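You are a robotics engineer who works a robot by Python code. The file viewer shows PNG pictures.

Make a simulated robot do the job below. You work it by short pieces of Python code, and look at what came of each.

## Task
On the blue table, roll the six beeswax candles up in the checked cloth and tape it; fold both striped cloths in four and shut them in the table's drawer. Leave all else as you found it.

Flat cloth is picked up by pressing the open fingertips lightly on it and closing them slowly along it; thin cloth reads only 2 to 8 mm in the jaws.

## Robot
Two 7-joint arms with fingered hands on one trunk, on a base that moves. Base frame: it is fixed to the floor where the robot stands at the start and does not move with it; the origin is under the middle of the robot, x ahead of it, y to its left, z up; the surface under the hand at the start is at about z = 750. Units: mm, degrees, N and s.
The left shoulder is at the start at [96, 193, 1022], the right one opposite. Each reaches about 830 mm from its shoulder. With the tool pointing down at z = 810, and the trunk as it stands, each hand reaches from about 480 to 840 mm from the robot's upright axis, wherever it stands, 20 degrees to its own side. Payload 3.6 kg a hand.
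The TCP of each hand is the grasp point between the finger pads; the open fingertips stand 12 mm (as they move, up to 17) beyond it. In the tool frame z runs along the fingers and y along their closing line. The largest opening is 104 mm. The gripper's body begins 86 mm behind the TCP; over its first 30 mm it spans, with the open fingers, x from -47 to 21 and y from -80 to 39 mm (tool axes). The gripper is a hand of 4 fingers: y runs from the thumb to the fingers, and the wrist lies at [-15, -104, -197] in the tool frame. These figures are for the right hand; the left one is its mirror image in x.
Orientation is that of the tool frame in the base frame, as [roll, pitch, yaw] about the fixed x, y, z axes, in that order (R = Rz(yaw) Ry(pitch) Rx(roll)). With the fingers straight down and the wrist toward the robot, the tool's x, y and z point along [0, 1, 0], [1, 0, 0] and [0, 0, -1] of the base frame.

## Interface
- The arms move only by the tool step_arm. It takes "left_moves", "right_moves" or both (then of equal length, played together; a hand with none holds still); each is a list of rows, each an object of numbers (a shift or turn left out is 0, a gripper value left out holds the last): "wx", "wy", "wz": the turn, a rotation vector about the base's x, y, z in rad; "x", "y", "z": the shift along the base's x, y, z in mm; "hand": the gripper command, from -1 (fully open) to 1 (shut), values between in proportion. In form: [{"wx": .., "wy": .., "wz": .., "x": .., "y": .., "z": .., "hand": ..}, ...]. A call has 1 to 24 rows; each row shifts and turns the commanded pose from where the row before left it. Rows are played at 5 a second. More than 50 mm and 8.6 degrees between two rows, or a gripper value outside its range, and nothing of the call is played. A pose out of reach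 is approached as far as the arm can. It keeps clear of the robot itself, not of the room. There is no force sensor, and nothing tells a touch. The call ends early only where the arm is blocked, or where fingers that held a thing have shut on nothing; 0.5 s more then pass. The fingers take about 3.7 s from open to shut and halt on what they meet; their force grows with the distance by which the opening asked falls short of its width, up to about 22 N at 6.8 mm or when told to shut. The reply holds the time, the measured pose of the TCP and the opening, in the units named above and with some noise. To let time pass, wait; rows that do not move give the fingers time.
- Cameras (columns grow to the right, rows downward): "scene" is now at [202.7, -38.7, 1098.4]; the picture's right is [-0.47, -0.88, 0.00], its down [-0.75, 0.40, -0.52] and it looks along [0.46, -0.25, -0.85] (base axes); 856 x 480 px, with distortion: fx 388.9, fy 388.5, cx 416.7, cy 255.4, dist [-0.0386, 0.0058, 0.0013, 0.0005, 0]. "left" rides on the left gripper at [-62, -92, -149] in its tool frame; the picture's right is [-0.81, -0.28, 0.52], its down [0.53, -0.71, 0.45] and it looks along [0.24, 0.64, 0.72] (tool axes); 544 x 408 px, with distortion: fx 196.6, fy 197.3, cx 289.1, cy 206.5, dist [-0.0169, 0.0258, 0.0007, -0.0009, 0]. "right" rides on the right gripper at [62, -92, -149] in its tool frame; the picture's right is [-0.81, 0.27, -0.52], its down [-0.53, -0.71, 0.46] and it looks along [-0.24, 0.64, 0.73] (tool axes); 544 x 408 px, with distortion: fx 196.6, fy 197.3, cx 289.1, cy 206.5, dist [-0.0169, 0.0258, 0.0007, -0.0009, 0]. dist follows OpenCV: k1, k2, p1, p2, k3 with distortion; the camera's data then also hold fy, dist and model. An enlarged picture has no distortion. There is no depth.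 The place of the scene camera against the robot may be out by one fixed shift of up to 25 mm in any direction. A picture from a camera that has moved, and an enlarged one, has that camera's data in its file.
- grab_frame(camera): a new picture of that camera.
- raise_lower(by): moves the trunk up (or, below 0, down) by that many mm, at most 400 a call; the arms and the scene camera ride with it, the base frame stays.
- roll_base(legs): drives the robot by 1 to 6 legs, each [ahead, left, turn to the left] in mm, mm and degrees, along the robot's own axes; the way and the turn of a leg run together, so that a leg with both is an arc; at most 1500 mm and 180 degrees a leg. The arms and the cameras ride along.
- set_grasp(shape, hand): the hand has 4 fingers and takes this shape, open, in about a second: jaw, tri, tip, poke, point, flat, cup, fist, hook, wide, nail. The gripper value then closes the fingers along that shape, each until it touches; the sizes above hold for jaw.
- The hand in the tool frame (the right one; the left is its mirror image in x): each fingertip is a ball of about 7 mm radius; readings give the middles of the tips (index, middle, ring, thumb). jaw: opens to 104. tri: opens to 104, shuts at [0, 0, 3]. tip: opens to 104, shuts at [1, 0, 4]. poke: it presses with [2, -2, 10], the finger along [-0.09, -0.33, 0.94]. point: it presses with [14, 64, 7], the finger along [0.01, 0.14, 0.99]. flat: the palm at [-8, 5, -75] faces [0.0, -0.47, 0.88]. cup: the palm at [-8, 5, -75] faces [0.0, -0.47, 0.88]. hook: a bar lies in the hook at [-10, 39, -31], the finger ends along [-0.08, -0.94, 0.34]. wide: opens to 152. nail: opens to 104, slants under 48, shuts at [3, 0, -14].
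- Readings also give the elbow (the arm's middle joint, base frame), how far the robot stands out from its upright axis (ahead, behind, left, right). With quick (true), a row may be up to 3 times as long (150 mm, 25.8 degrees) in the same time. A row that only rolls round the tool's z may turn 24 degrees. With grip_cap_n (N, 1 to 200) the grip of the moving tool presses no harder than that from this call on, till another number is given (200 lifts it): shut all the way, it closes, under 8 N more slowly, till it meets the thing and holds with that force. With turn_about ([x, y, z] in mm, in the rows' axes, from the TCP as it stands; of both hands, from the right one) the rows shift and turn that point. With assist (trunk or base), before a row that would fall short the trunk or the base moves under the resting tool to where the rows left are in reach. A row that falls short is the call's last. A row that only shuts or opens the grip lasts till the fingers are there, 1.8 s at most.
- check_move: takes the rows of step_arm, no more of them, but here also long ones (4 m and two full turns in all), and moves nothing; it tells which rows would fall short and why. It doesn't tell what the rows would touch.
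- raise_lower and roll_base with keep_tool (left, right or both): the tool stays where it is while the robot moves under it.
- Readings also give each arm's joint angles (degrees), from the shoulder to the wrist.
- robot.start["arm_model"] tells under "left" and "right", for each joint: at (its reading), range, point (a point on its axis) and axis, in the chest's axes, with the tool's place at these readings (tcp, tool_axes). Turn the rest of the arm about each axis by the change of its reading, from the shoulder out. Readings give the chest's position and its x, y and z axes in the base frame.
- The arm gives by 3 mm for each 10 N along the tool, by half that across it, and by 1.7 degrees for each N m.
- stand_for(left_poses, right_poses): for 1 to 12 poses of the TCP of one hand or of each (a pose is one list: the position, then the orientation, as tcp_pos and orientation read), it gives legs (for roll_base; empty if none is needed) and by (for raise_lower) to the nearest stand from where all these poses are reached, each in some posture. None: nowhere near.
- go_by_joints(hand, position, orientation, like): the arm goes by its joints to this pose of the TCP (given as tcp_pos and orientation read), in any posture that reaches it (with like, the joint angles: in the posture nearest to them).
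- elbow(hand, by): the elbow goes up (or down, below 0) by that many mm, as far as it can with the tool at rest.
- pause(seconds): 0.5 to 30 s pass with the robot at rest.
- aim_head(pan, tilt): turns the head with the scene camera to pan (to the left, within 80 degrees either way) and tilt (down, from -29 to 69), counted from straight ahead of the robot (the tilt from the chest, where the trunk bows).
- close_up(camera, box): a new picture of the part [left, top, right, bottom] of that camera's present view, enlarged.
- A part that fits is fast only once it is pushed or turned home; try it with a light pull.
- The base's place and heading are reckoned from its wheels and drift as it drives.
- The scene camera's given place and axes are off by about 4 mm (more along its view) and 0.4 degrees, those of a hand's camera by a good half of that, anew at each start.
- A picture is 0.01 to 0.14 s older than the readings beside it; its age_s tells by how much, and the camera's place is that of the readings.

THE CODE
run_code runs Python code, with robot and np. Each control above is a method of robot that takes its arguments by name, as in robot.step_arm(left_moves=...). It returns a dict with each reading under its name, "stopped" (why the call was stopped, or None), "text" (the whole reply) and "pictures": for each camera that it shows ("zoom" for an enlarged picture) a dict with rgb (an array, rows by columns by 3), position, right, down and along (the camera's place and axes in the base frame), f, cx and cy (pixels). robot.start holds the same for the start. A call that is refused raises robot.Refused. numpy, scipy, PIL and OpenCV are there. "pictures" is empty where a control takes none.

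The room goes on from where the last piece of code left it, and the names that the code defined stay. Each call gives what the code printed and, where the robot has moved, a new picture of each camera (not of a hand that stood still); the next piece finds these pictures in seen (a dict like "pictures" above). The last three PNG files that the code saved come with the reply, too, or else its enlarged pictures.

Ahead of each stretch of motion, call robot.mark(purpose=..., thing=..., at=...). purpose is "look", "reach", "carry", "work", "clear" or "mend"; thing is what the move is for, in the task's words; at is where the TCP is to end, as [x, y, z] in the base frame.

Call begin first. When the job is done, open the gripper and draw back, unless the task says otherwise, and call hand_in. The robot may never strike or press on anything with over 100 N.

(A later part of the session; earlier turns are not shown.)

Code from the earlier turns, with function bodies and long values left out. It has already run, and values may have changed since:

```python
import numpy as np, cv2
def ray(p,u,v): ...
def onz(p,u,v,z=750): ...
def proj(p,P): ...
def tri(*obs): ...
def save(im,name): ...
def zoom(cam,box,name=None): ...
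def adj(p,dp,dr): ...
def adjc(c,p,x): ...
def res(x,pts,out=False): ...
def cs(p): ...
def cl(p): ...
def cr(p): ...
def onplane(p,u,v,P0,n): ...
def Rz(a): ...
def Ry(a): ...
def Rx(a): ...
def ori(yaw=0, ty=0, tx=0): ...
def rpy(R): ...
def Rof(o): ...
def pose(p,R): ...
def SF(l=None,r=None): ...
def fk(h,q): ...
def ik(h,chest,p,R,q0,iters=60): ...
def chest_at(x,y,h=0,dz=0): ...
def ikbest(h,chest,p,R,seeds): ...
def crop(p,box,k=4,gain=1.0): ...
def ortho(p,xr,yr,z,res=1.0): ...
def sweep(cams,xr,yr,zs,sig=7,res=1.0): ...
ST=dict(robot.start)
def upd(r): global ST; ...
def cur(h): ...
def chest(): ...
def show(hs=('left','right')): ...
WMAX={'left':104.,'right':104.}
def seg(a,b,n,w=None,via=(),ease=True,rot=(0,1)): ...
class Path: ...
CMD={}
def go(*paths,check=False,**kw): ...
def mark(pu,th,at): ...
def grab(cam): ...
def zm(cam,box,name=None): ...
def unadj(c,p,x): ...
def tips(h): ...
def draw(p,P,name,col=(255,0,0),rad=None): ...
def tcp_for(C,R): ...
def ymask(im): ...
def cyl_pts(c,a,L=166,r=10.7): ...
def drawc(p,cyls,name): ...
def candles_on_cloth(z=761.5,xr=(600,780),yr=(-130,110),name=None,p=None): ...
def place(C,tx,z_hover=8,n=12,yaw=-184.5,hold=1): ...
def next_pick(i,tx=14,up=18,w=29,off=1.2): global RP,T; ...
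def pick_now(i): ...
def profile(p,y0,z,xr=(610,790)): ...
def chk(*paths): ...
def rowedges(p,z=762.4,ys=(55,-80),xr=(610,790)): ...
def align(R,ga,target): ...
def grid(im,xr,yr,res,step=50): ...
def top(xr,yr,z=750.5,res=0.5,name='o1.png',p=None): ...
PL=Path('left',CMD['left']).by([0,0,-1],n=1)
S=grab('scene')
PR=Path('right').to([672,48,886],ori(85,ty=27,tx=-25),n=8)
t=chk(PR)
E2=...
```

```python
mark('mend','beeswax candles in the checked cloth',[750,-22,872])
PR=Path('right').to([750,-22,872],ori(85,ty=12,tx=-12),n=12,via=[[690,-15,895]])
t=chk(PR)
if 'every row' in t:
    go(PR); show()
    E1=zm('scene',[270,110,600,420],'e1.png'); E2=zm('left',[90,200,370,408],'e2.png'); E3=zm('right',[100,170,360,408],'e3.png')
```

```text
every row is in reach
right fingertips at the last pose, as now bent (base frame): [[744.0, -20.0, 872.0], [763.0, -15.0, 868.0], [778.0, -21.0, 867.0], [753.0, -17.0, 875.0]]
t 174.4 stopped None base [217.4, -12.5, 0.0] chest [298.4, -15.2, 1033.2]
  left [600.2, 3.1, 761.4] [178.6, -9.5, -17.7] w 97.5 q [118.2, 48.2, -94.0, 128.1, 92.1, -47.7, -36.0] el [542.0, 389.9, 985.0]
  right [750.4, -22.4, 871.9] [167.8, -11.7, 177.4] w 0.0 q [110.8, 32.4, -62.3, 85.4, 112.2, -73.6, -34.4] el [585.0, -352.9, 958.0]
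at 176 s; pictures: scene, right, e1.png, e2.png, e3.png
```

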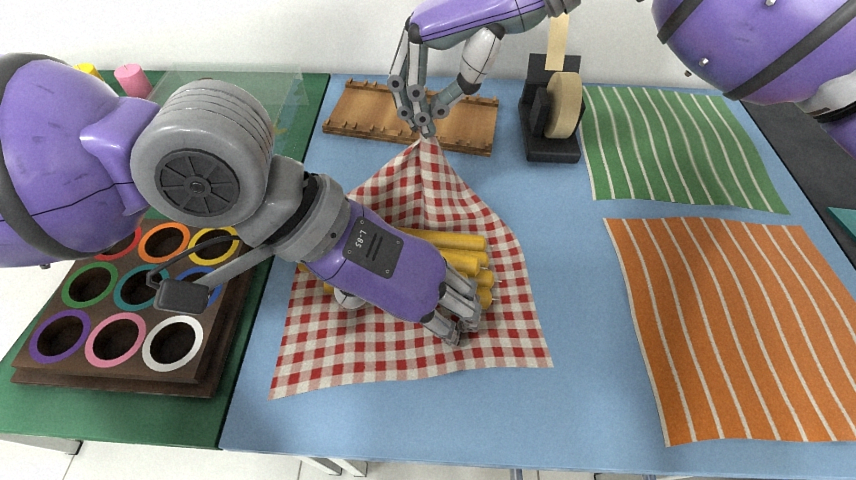

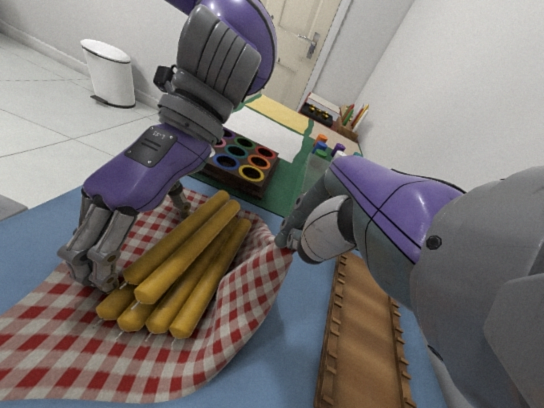

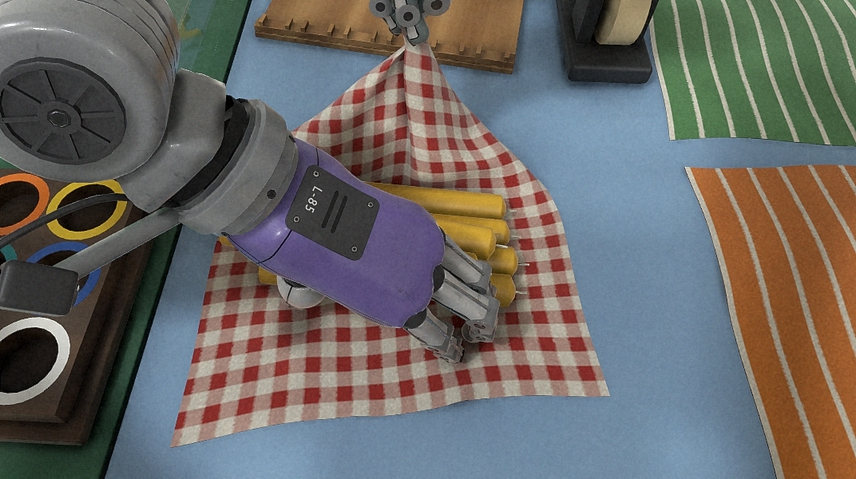

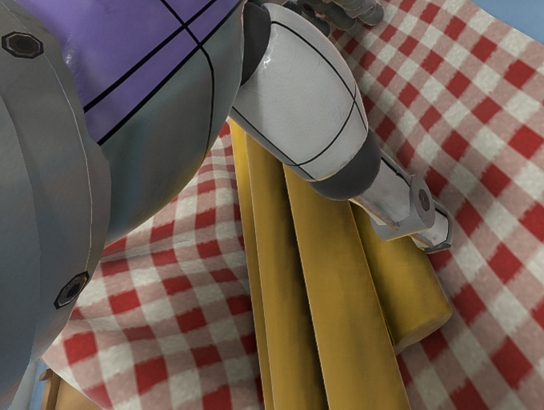

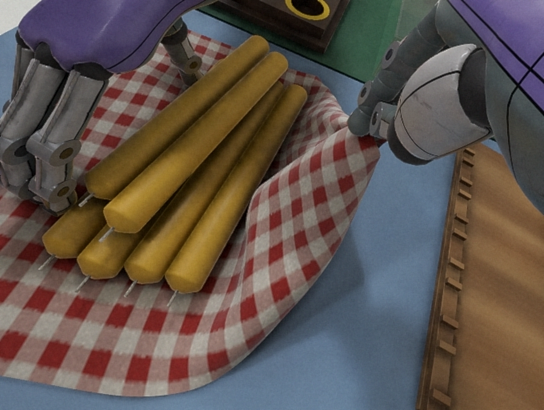

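```python
for n,z,a,b in [('b1',763,(52,260),None),('b2',763,(89,278),None),('b3',763,(135,283),None),('b4',763,(177,292),(294,94)),('t1',783,(92,194),(256,46)),('t2',783,(114,228),(276,62))]:
    A=onz(E3,*a,z); s=''
    if b: B=onz(E3,*b,z); s=(B,np.degrees(np.arctan2(*(B-A)[1::-1])),np.linalg.norm(B-A))
    print(n,A,s)
print('t2 wick',tri((E3,99,240),(E1,506,248)),'b2',tri((E3,77,291),(E1,529,266)),'b1',tri((E3,40,268),(E1,527,294)))
PL=Path('left',CMD['left']).to([600,4,764],n=1).to([595.5,4,764],n=3)
go(PL); show(['left'])
E3=zm('right',[100,170,360,408],'e3.png')
```

```text
b1 [622.5 -87.9 763. ] 
b2 [643.5 -91.3 763. ] 
b3 [665.2 -88.3 763. ] 
b4 [687.4 -87.4 763. ] (array([703.1,  80.8, 763. ]), np.float64(84.65823740151598), np.float64(168.9176851994518))
t1 [624.2 -59.6 783. ] (array([654.1, 101.6, 783. ]), np.float64(79.50343548893458), np.float64(163.99350745156602))
t2 [644.7 -72.4 783. ] (array([677.1,  91.4, 783. ]), np.float64(78.81596974696008), np.float64(167.03982445507566))
t2 wick (array([641.6, -79.7, 782.2]), [0.5, 0.5]) b2 (array([641. , -98.2, 760.5]), [1.2, 1.2]) b1 (array([619.1, -93.6, 761.7]), [1.6, 1.6])
t 178.8 stopped None base [217.3, -12.5, -0.1] chest [298.8, -15.2, 1033.2]
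  left [595.3, 4.0, 763.7] [179.3, -9.3, -17.8] w 101.8 q [118.6, 48.3, -94.0, 129.3, 91.3, -48.5, -34.2] el [542.0, 391.0, 986.0]
at 179 s; pictures: scene, left, e3.png
```

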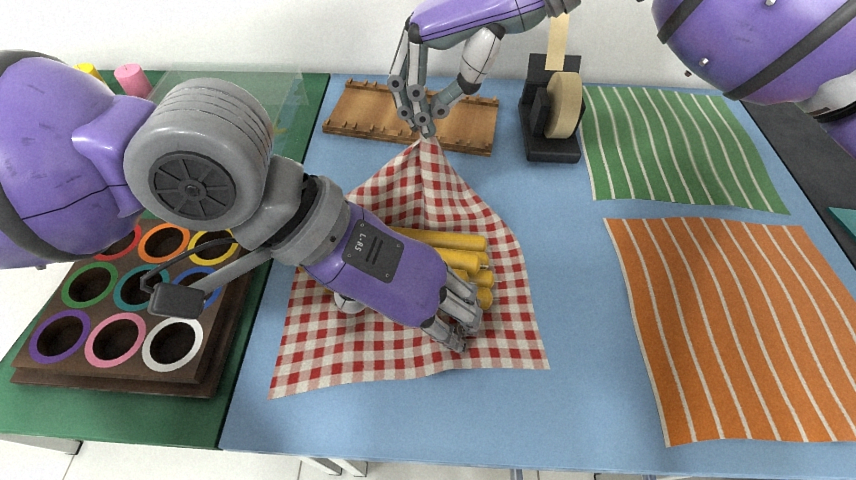

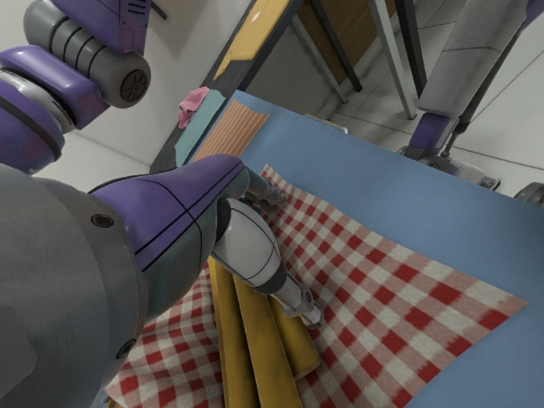

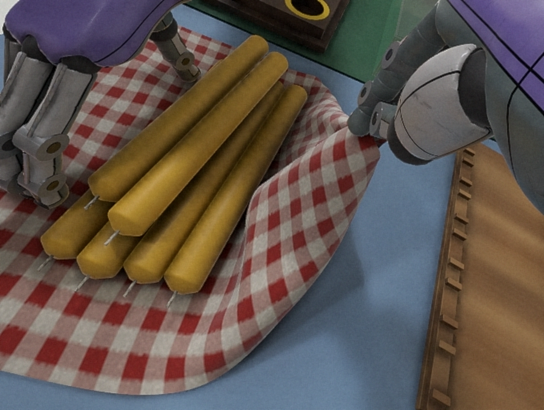

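```python
mark('reach','far-left corner of the checked cloth',[775,120,830])
RL=ori(-160,ty=22)
PL=Path('left').by([-14,0,22],n=2,ease=False).to([770,125,835],RL,n=12,via=[[570,40,860],[680,140,860]],w=45)
t=chk(PL); PL.sim(13)
if 'every row' in t:
    go(PL); show()
    E1=zm('scene',[270,110,600,420],'e1.png')
```

```text
every row is in reach
left fingertips at the last pose, as now bent (base frame): [[715.0, 110.0, 830.0], [719.0, 94.0, 835.0], [723.0, 81.0, 845.0], [827.0, 145.0, 834.0]]
left 0 [588.3   4.  774.7] [119.8  48.7 -93.3 131.2  91.6 -49.2 -32.3] err 0 el [541.  392.5 991.8] wr [604.8 111.  970.2]
left 13 [770. 125. 835.] [ 122.5   35.8  -81.2   66.4  126.2 -102.1 -131. ] err 0 el [ 584.6  336.2 1005. ] wr [ 847.7  217.  1023.4]
t 182.3 stopped None base [217.4, -12.5, 0.0] chest [298.8, -15.3, 1033.6]
  left [770.1, 125.0, 834.4] [179.5, -22.0, -70.0] w 44.9 q [121.7, 35.4, -80.1, 65.6, 125.7, -103.1, -131.1] el [585.0, 334.0, 1002.0]
  right [750.7, -22.3, 872.0] [167.8, -11.7, 177.4] w 0.0 q [110.8, 32.3, -62.3, 85.4, 112.2, -73.6, -34.4] el [585.0, -352.9, 958.0]
at 182 s; pictures: scene, left, e1.png
```

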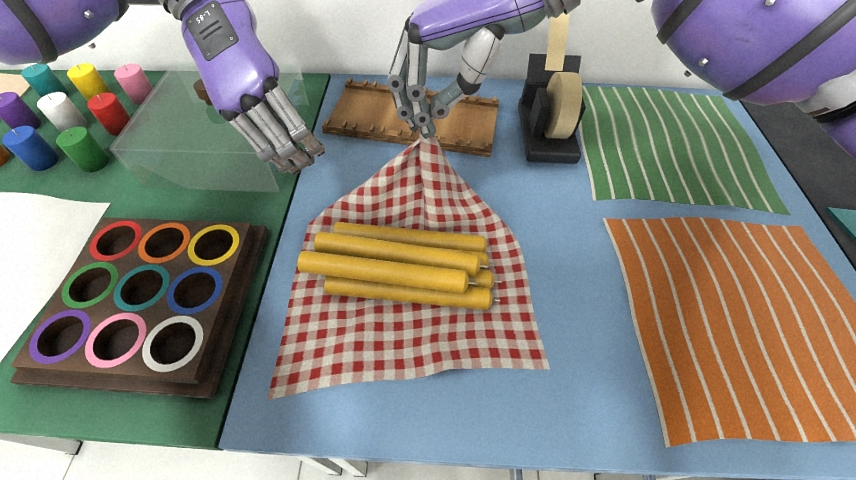

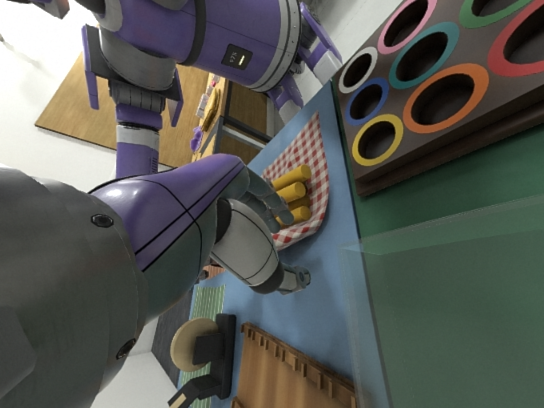

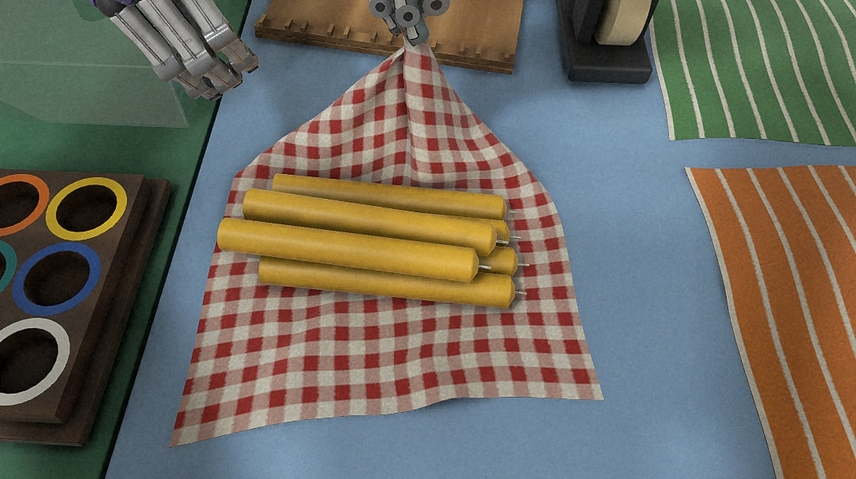

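```python
E2=zm('left',[185,160,345,300],'e2.png'); E3=zm('right',[170,190,350,380],'e3.png')
Q=top((490,830),(-200,160),res=0.45)
```

```text
at 182 s; pictures: e2.png, e3.png, o1.png
```

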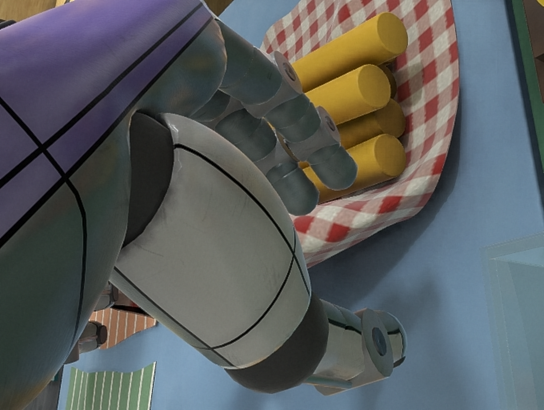

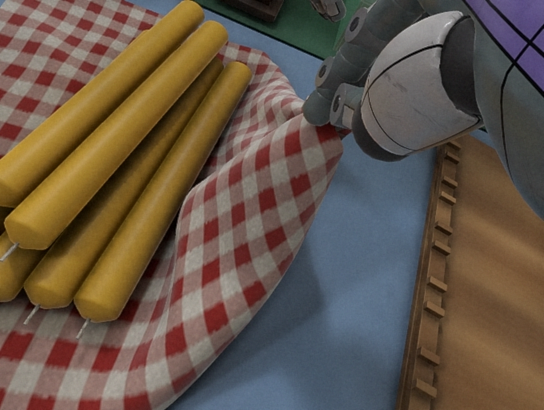

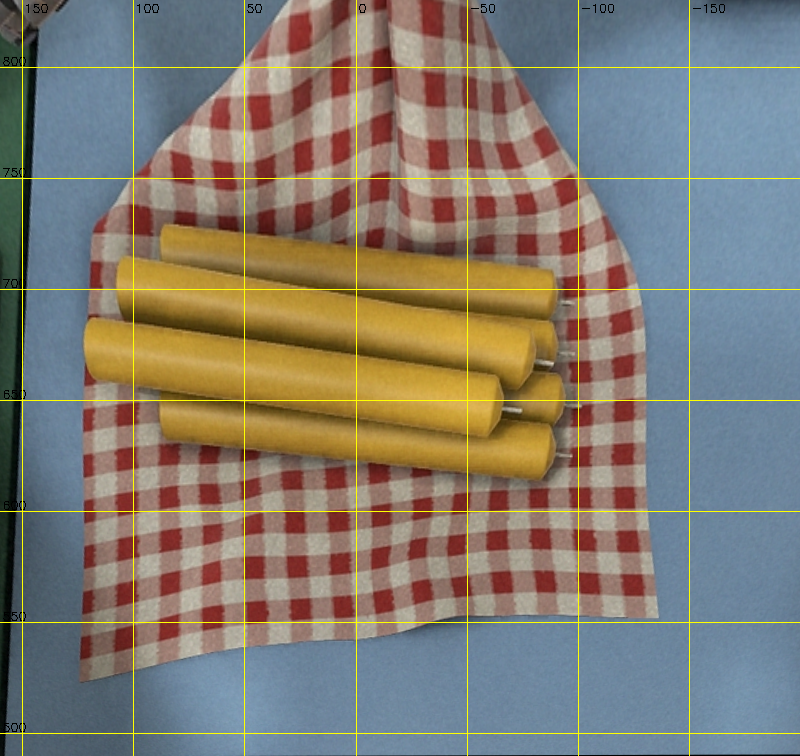

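```python
RL=ori(-112,tx=-8)
PL=Path('left').to([838,70,820],RL,n=8,w=45)
t=chk(PL); PL.sim(13)
if 'every row' in t:
    go(PL); show()
    E2=zm('left',[270,110,490,275],'e2.png')
```

```text
every row is in reach
left fingertips at the last pose, as now bent (base frame): [[821.0, 44.0, 820.0], [838.0, 39.0, 820.0], [852.0, 32.0, 824.0], [849.0, 97.0, 813.0]]
left 0 [775.2 120.8 833.3] [ 121.8   34.4  -80.5   63.7  126.6 -101.6 -125.7] err 0 el [ 588.1  329.6 1002.3] wr [ 854.   216.6 1019.4]
left 7 [838.  70. 820.] [123.   19.  -84.2  37.8 129.2 -92.2 -92.4] err 0 el [ 619.1  250.9 1004.1] wr [ 901.1  185.9 1000.7]
t 184.5 stopped None base [217.3, -12.5, -0.1] chest [298.5, -15.2, 1034.4]
  left [838.4, 70.0, 820.2] [172.4, 0.0, -22.0] w 44.9 q [122.5, 18.8, -82.6, 38.0, 127.3, -92.5, -91.9] el [619.0, 250.0, 1003.0]
  right [750.5, -22.2, 872.0] [167.7, -11.7, 177.4] w 0.0 q [110.7, 32.3, -62.3, 85.4, 112.2, -73.5, -34.5] el [585.0, -353.0, 959.0]
at 184 s; pictures: scene, left, e2.png
```

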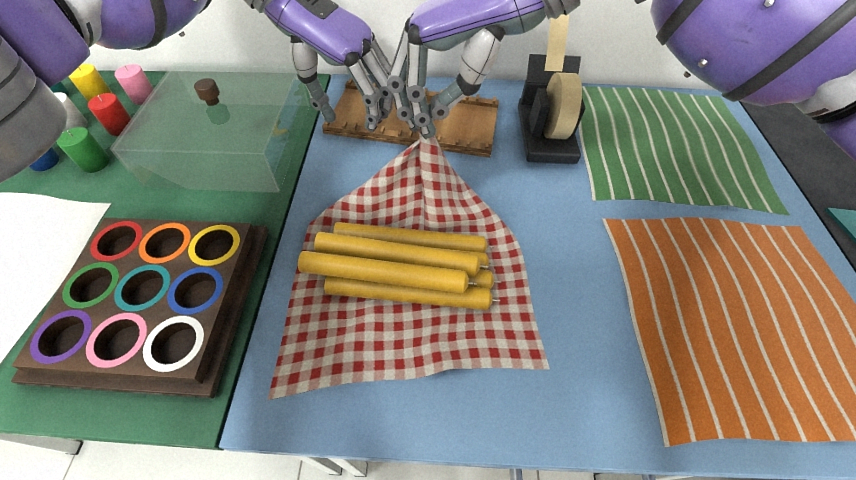

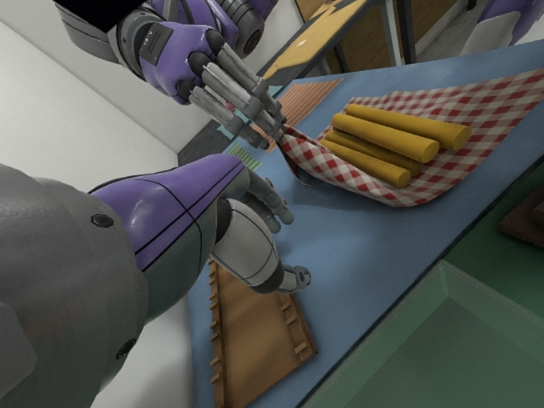

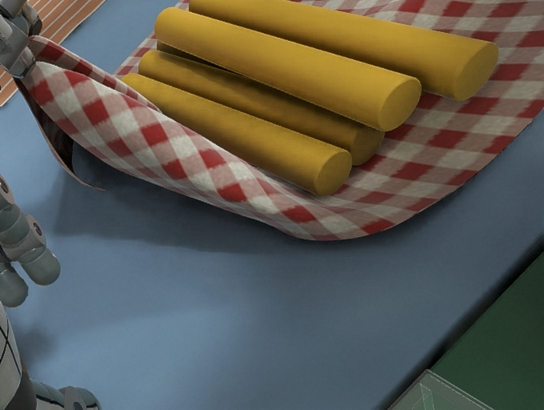

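```python
for uv,z in [((105,190),752),((74,174),755),((74,174),770),((74,142),780),((74,142),800),((310,238),765)]: print(uv,z,onz(E2,*uv,z))
print(E2['position'])
E4=zm('left',[272,125,362,200],'e4.png')
```

```text
(105, 190) 752 [759. -42. 752.]
(74, 174) 755 [760.6 -74.4 755. ]
(74, 174) 770 [765.3 -54.1 770. ]
(74, 142) 780 [749.8 -64.  780. ]
(74, 142) 800 [758.1 -34.2 800. ]
(310, 238) 765 [738.3  91.5 765. ]
[822.5 195.  953.8]
at 184 s; pictures: e4.png
```

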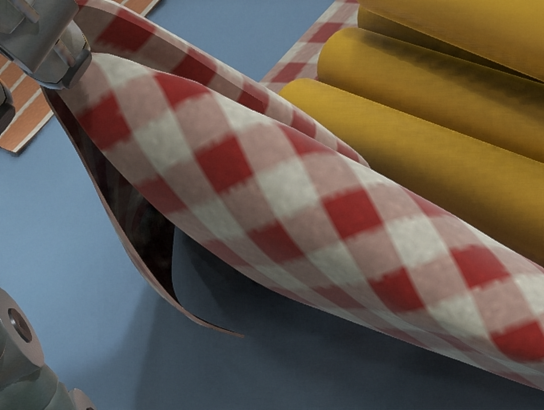

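```python
mark('work','far end of the checked cloth',[658,-20,826])
PR=Path('right').to([658,-20,826],ori(85,ty=-8,tx=-18),n=10,via=[[700,-21,868]])
PL=Path('left').hold(3).to([800,60,820],ori(-100,tx=-4),n=7)
t=chk(PL,PR)
if 'every row' in t:
    go(PL,PR); show()
    E1=zm('scene',[270,110,600,420],'e1.png'); E2=zm('left',[260,110,500,290],'e2.png')
```

```text
every row is in reach
left fingertips at the last pose, as now bent (base frame): [[789.0, 31.0, 818.0], [806.0, 30.0, 818.0], [821.0, 26.0, 822.0], [805.0, 89.0, 815.0]]
right fingertips at the last pose, as now bent (base frame): [[653.0, -20.0, 824.0], [671.0, -9.0, 826.0], [686.0, -21.0, 831.0], [660.0, -13.0, 832.0]]
t 187.0 stopped None base [217.3, -12.5, 0.0] chest [298.6, -15.1, 1033.9]
  left [799.2, 60.6, 820.6] [175.9, 0.2, -9.8] w 44.9 q [123.9, 34.1, -87.2, 72.0, 124.9, -72.4, -67.8] el [589.0, 328.0, 1010.0]
  right [657.9, -20.0, 825.8] [161.8, 7.6, 172.7] w 0.0 q [97.7, 51.3, -64.7, 126.8, 85.2, -47.0, -19.2] el [509.0, -435.0, 928.0]
at 188 s; pictures: scene, right, left, e1.png, e2.png
```

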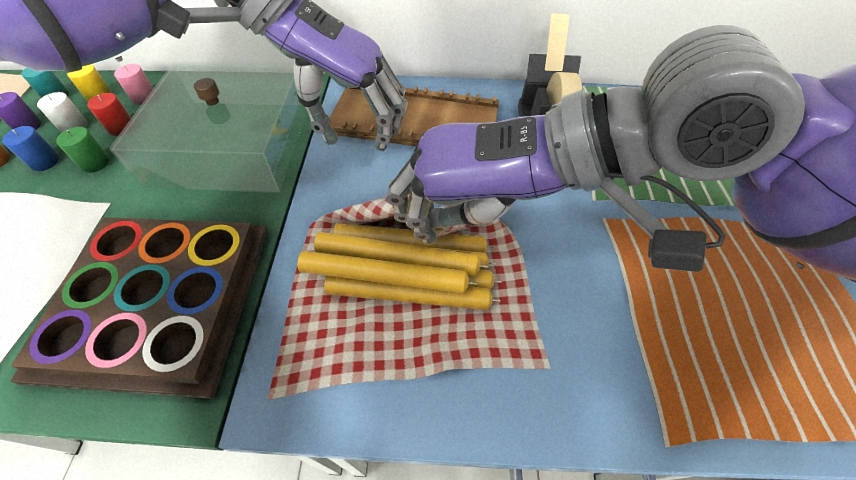

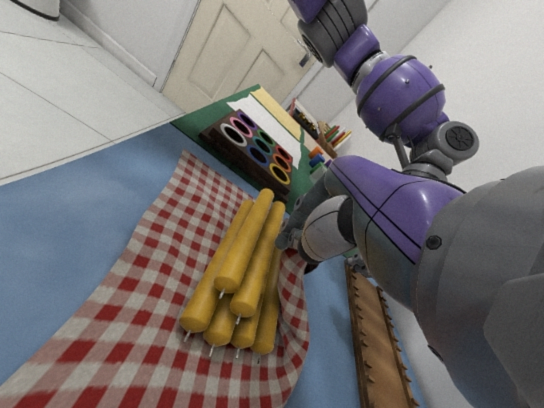

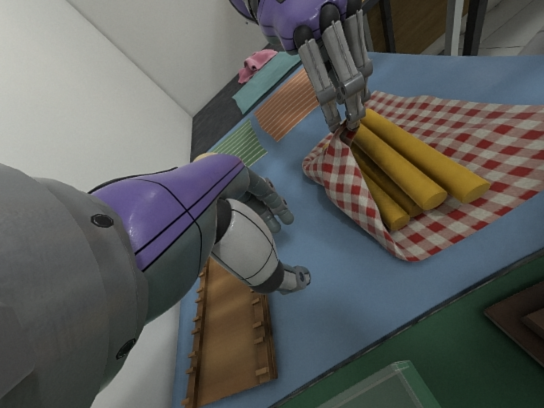

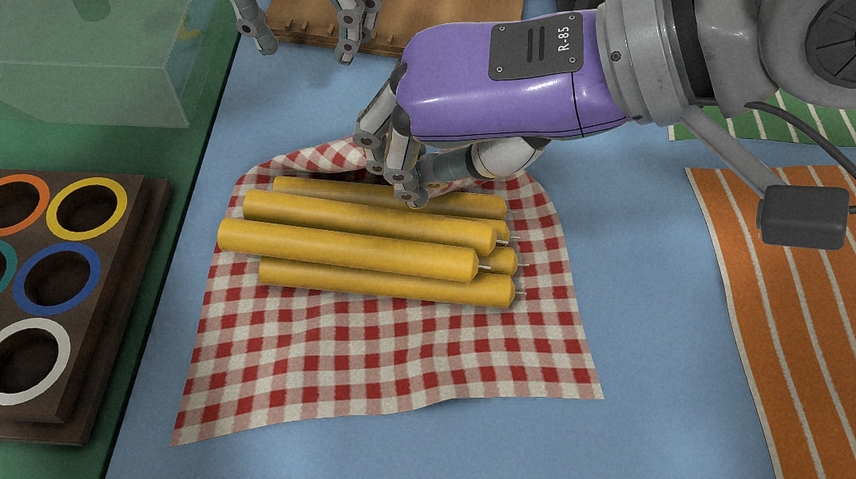

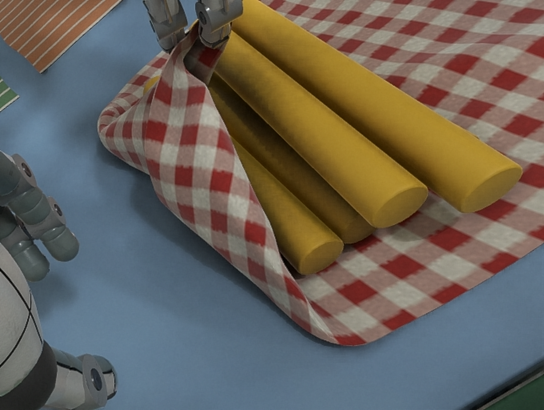

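```python
PR=Path('right').to([706,-22,889],ori(85,ty=-8,tx=-22),n=9,via=[[668,-21,875]])
PL=Path('left').to([835,70,815],ori(-112,tx=-14),n=6)
t=chk(PL,PR)
if 'every row' in t:
    go(PL,PR); show()
    E1=zm('scene',[270,110,600,420],'e1.png'); E2=zm('left',[270,90,470,250],'e2.png')
```

```text
every row is in reach
left fingertips at the last pose, as now bent (base frame): [[819.0, 44.0, 818.0], [835.0, 38.0, 818.0], [850.0, 32.0, 822.0], [847.0, 96.0, 805.0]]
right fingertips at the last pose, as now bent (base frame): [[701.0, -24.0, 887.0], [719.0, -10.0, 890.0], [734.0, -23.0, 894.0], [710.0, -15.0, 896.0]]
t 191.0 stopped None base [217.4, -12.5, -0.1] chest [298.7, -15.2, 1033.6]
  left [835.6, 69.4, 814.7] [166.1, -0.4, -22.2] w 44.9 q [120.5, 18.1, -81.3, 33.1, 131.7, -94.8, -96.1] el [619.0, 247.0, 993.0]
  right [705.6, -21.3, 889.1] [157.9, 7.2, 172.1] w 0.0 q [104.1, 48.0, -59.6, 116.7, 98.0, -50.7, -26.2] el [530.0, -423.0, 947.0]
at 192 s; pictures: scene, right, left, e1.png, e2.png
```

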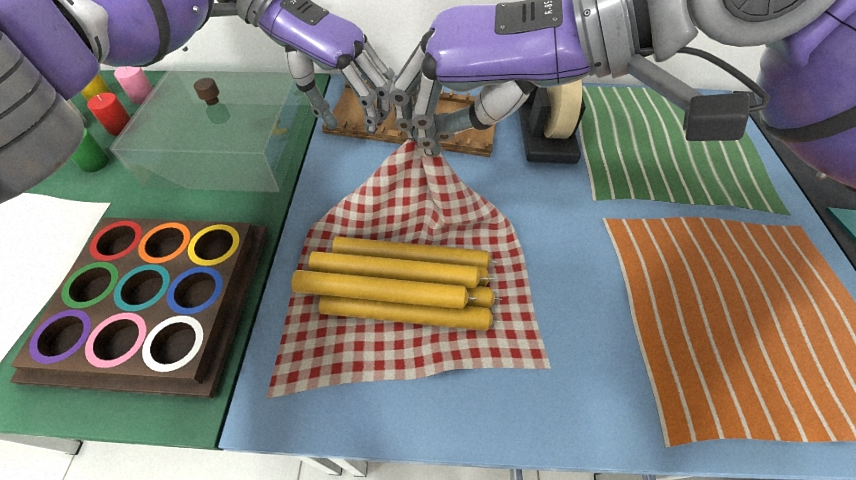

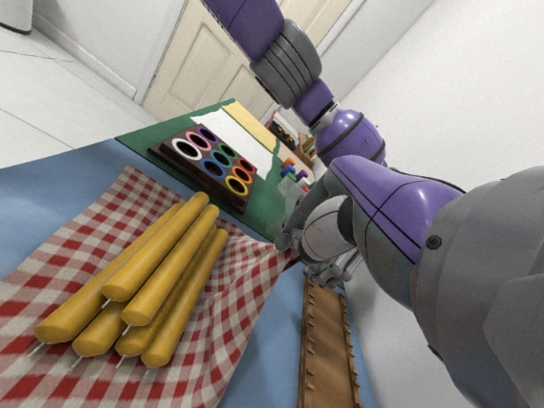

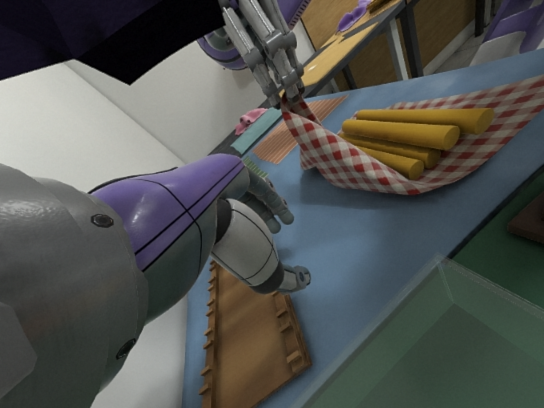

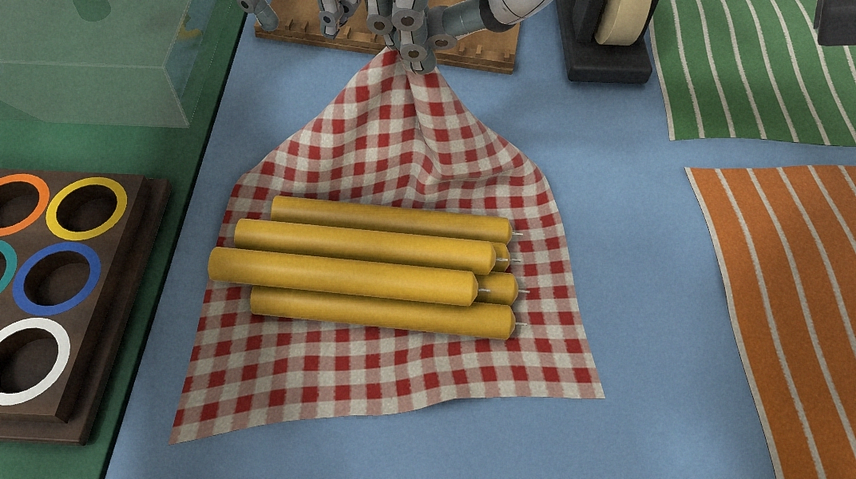

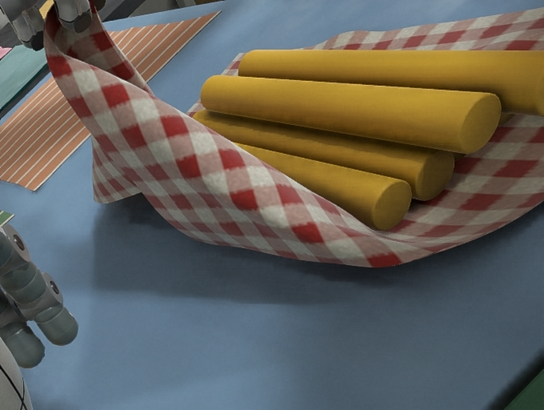

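```python
ps=grab('scene'); pl=grab('left'); pr=grab('right')
from PIL import Image
save(ps['rgb'],'s.png'); save(pl['rgb'],'l.png'); save(pr['rgb'],'r.png')
show(['left','right'])
import inspect
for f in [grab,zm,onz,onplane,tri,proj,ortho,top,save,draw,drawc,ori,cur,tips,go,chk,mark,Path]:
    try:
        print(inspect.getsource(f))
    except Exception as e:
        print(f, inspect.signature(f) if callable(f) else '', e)
```

```text
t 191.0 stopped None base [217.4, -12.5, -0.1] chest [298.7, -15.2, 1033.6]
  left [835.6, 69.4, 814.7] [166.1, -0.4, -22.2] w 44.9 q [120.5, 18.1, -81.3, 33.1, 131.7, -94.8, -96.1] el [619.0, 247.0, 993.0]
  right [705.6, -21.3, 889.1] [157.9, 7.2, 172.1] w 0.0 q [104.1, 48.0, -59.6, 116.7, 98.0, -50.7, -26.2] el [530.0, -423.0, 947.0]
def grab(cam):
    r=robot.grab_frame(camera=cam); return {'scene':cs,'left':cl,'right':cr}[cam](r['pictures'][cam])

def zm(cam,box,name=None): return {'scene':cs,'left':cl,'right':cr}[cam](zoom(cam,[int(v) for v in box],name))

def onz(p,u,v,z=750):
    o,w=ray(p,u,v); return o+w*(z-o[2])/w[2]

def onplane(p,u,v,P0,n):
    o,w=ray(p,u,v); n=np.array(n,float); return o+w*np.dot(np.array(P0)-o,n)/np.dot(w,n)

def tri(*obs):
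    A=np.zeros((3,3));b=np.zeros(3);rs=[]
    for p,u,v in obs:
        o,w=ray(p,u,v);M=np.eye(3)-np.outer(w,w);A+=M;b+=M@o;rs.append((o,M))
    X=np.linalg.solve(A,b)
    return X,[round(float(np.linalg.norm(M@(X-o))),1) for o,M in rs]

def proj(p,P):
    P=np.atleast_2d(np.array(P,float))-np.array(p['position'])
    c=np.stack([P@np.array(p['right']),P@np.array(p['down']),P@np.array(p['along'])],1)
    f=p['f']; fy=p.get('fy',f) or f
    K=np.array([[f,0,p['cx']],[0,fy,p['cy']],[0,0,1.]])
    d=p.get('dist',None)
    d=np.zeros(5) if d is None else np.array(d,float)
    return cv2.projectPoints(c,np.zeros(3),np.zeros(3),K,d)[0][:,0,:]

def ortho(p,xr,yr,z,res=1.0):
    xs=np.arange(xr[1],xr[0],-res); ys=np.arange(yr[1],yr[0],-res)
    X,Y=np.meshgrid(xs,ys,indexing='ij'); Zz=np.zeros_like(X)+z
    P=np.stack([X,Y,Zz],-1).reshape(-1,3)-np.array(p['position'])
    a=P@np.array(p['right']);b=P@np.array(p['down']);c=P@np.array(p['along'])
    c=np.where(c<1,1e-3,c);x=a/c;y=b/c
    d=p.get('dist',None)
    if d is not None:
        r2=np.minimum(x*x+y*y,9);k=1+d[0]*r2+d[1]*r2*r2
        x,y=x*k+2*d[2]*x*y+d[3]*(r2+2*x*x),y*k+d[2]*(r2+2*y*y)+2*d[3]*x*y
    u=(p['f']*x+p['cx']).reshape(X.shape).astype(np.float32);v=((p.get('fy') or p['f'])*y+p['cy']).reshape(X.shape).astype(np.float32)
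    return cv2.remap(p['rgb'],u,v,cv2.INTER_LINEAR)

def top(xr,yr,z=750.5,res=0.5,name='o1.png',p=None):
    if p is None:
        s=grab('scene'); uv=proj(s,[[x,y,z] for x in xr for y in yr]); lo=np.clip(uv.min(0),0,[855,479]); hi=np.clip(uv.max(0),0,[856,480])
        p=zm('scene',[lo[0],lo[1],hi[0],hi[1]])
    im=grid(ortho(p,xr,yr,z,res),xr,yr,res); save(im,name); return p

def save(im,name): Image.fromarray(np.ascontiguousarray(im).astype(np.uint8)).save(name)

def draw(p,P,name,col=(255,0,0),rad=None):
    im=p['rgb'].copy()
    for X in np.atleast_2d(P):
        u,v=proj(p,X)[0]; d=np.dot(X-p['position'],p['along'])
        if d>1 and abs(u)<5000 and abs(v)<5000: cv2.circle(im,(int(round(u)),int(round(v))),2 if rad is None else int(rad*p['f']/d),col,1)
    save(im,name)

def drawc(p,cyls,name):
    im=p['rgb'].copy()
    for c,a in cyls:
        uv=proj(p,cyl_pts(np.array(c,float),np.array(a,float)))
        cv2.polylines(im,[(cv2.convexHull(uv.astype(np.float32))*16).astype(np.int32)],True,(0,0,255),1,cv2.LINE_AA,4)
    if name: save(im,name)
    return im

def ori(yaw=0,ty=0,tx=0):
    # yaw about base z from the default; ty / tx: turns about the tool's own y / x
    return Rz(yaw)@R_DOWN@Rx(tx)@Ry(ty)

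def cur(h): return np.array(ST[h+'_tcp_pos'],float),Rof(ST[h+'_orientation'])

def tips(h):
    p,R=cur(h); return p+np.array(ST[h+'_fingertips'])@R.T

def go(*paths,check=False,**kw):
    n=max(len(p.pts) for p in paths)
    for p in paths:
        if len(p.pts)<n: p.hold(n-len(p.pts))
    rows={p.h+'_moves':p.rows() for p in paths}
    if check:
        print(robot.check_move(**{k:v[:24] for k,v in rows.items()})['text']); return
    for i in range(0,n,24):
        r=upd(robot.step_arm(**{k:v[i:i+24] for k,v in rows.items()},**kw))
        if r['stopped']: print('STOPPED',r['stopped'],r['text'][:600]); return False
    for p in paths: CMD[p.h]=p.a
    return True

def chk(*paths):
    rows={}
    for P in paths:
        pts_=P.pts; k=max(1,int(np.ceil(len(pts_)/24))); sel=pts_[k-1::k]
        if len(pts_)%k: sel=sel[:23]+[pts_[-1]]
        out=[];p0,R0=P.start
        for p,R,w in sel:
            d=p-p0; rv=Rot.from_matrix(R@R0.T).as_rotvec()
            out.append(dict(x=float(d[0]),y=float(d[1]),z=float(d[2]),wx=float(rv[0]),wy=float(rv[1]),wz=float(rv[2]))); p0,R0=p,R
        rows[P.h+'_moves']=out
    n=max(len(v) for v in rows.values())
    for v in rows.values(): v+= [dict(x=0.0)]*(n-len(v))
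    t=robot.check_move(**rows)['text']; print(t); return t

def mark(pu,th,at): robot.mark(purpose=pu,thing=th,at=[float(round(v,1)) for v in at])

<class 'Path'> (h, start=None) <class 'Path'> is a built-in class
at 196 s; pictures: s.png, l.png, r.png
```

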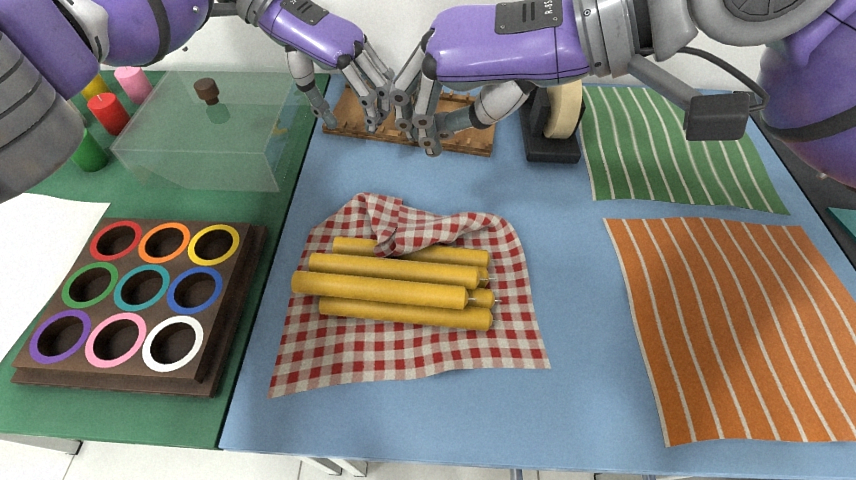

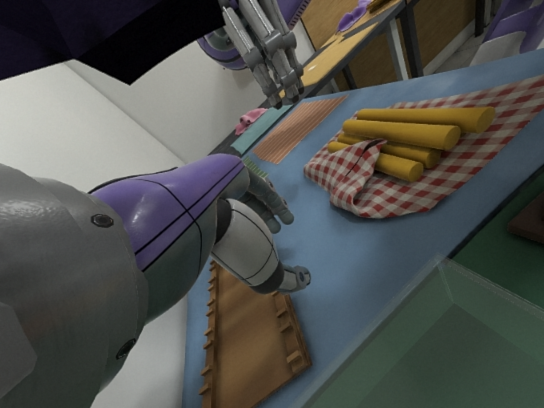

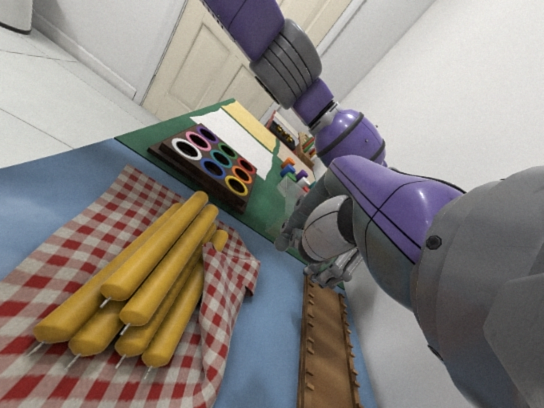

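```python
zs=zm('scene',[240,160,580,410],'z1.png')
zl=zm('left',[290,70,540,240],'z2.png')
zr=zm('right',[0,160,300,408],'z3.png')
```

```text
at 196 s; pictures: z1.png, z2.png, z3.png
```

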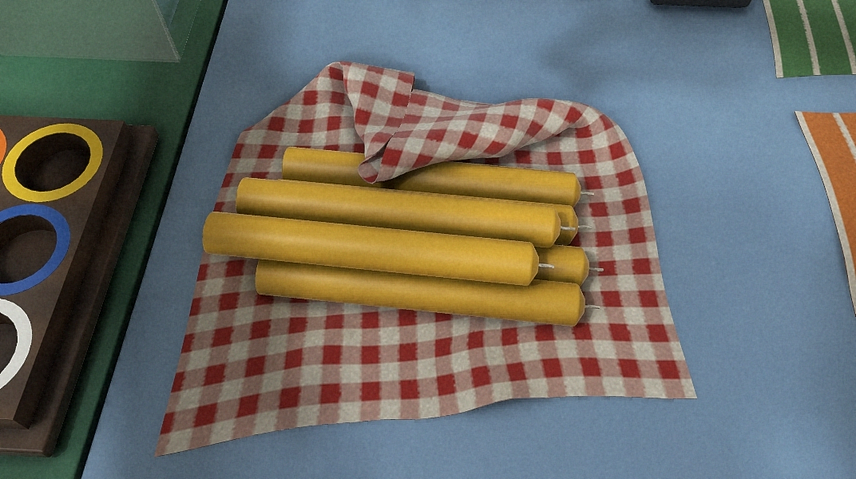

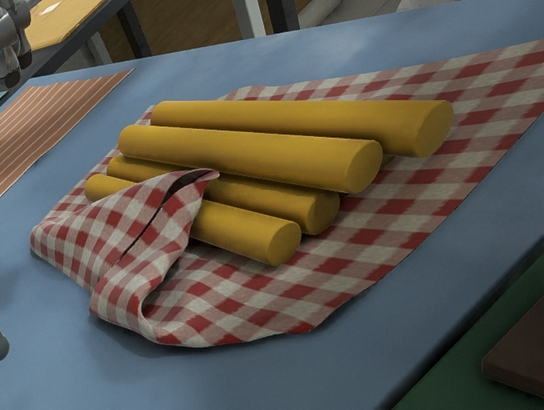

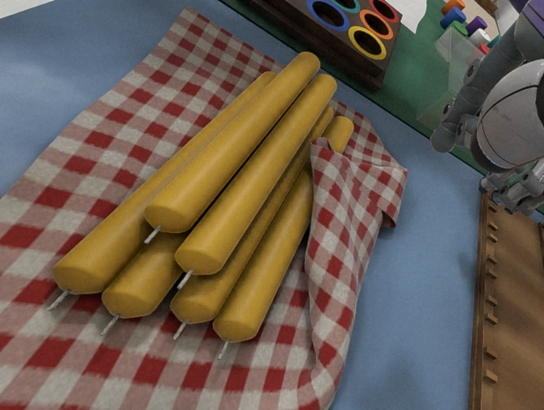

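```python
zs=zm('scene',[325,175,525,287],'z1.png')
zl=zm('left',[295,125,405,225],'z2.png')
zr=zm('right',[150,220,290,380],'z3.png')
```

```text
at 196 s; pictures: z1.png, z2.png, z3.png
```

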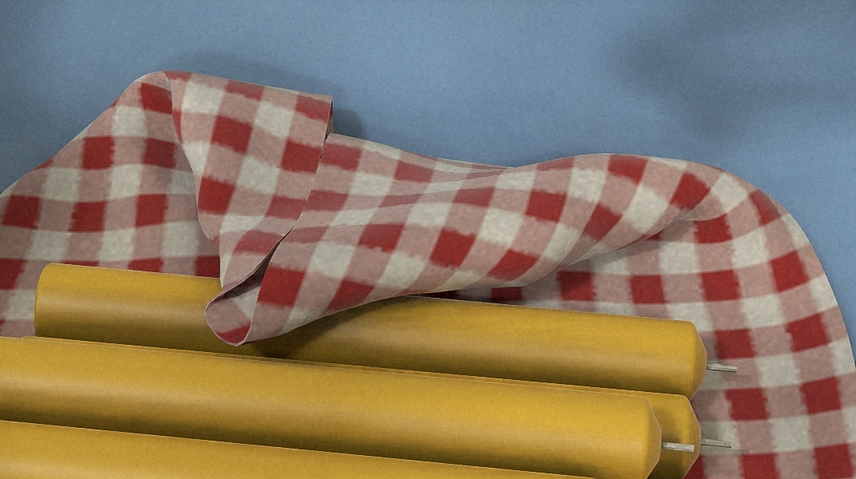

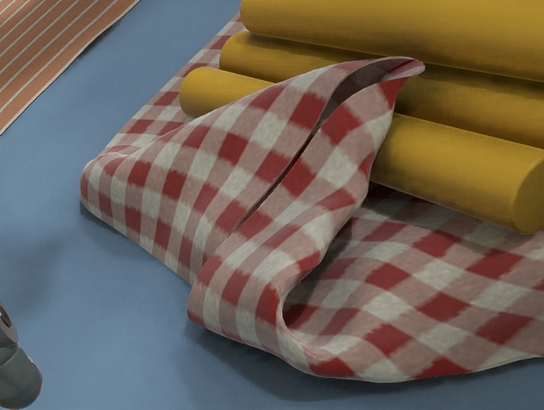

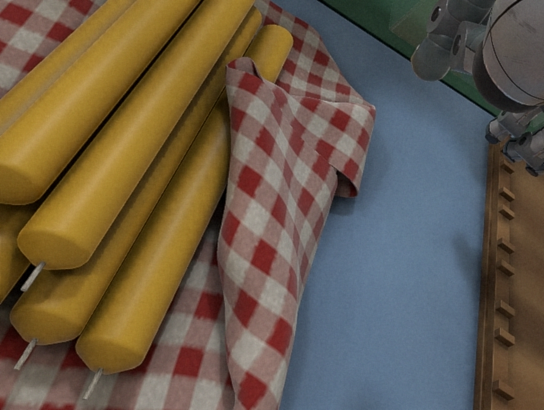

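```python
print('tip a',tri((zs,215,305),(zl,422,66),(zr,245,58)))
print('left ear loop edge top',tri((zs,331,97),(zl,196,285),(zr,358,195)))
print('left fold apex',tri((zs,160,72),(zr,374,106)))
print('cross',tri((zs,322,150),(zl,235,232),(zr,330,165)))
pt=top((490,810),(-170,160),z=751.8,res=0.4,name='o1.png')
z2=zm('scene',[280,225,520,345],'z2.png')
z3=zm('right',[20,260,200,390],'z3.png')
```

```text
tip a (array([667.7,  33.3, 784.9]), [1.3, 0.8, 0.8])
left ear loop edge top (array([754.9,   5.3, 765.4]), [1.7, 1.6, 2.6])
left fold apex (array([752.4,  53.5, 777.9]), [0.1, 0.1])
cross (array([732.5,   8.3, 770.6]), [1.4, 0.8, 0.7])
at 196 s; pictures: o1.png, z2.png, z3.png
```

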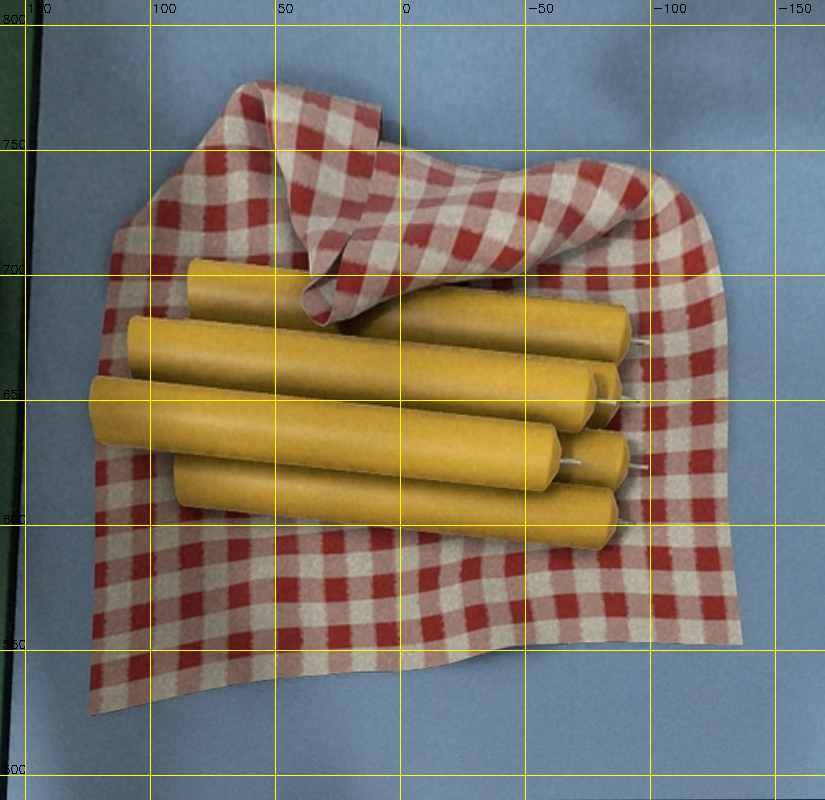

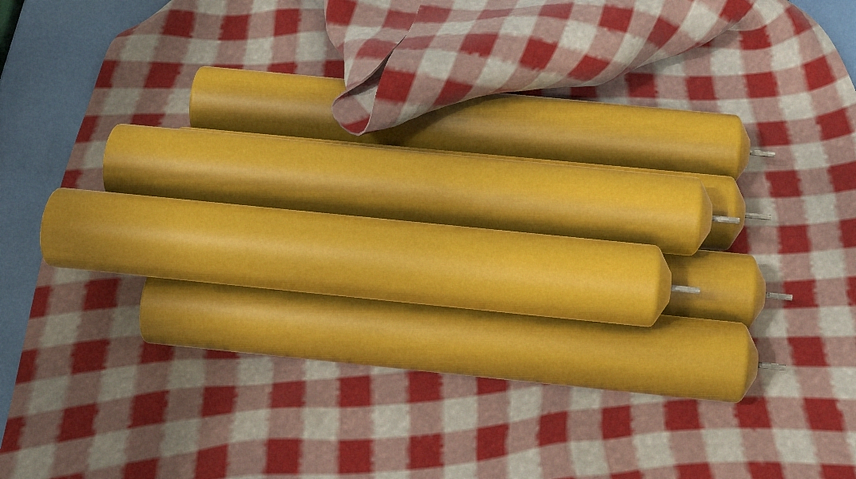

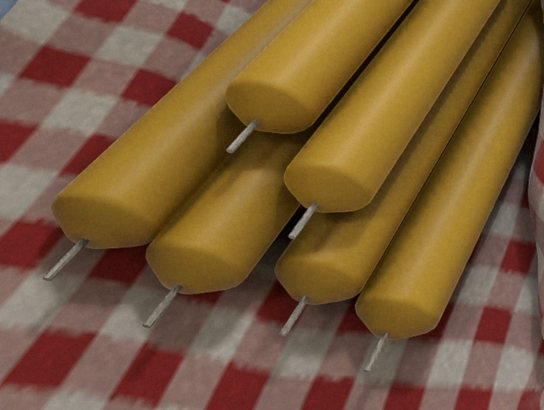

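```python
W={'b1':((760,366),(84,241)),'b2':((767,295),(179,287)),'b3':((745,216),(304,299)),'b4':((750,153),(386,336)),'t1':((671,288),(254,123)),'t2':((712,218),(314,205))}
WP={}
for k,(a,b) in W.items():
    X,r=tri((z2,*a),(z3,*b)); WP[k]=X; print(k,X.round(1),r)
print('left ends')
for k,(u,v,z) in {'b1':(146,312,763),'b4':(193,98,763),'t1':(46,226,782),'t2':(107,157,782)}.items(): print(k,onz(z2,u,v,z).round(1))
print(ST['left_fingertips'],ST['right_fingertips'])
import inspect
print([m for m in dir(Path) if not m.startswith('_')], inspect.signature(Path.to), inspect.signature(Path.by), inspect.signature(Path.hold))
```

```text
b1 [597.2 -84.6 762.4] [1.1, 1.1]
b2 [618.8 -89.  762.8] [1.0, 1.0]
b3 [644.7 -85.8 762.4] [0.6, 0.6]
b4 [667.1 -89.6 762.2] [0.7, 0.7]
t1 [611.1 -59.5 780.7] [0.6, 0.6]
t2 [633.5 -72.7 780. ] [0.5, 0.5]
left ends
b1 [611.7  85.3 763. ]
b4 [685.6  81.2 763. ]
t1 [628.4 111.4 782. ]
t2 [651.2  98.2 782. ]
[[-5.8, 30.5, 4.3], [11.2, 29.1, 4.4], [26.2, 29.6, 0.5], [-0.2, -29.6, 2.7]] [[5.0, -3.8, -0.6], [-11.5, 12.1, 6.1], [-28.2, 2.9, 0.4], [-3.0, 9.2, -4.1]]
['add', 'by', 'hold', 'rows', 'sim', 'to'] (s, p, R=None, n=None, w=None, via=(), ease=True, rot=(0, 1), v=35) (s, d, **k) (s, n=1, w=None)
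at 196 s; pictures: none, as the robot has not moved
```

```python
ax=np.array([np.sin(np.radians(5)),np.cos(np.radians(5)),0]); nx=np.array([ax[1],-ax[0],0])
cen=(WP['b1']+WP['b4'])/2
for yy in (-52,):
    C=cen+ax*(yy-cen[1])/ax[1]; C[2]=765.6; print(C)
    for yaw in (-5,175):
        P=Path('right').to(C+[0,0,70],ori(yaw),n=10,w=104).to(C,n=4)
        print(yaw); chk(P)
P=Path('left').to([628,140,800],ori(-95),n=8,w=0).to([628,136,787],n=2).to([624,98,787],n=4); chk(P)
# flap boundary near b4, right part
for u,v in [(400,295),(500,275),(600,243),(680,213)]:
    print([onz(zs,u,v,z).round(0) for z in (765,772)])
print(CMD, WMAX)
```

```text
[635.2 -52.  765.6]
-5
every row is in reach
right fingertips at the last pose, as now bent (base frame): [[631.0, -47.0, 767.0], [648.0, -65.0, 760.0], [636.0, -81.0, 766.0], [645.0, -57.0, 770.0]]
175
every row is in reach
right fingertips at the last pose, as now bent (base frame): [[640.0, -58.0, 767.0], [624.0, -40.0, 760.0], [635.0, -24.0, 766.0], [627.0, -48.0, 770.0]]
every row is in reach
left fingertips at the last pose, as now bent (base frame): [[616.0, 69.0, 783.0], [633.0, 68.0, 783.0], [649.0, 66.0, 787.0], [627.0, 128.0, 784.0]]
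[array([687., -12., 765.]), array([681., -12., 772.])]
[array([693., -38., 765.]), array([688., -38., 772.])]
[array([704., -65., 765.]), array([698., -64., 772.])]
[array([714., -87., 765.]), array([708., -86., 772.])]
{'left': (array([835.,  70., 815.]), array([[ 0.9, -0.4, -0.1],
       [-0.4, -0.9, -0.2],
       [ 0. ,  0.2, -1. ]])), 'right': (array([706., -22., 889.]), array([[-1. ,  0.1,  0.2],
       [ 0.1,  0.9,  0.4],
       [-0.1,  0.4, -0.9]]))} {'left': 104.0, 'right': 104.0}
at 196 s; pictures: scene
```

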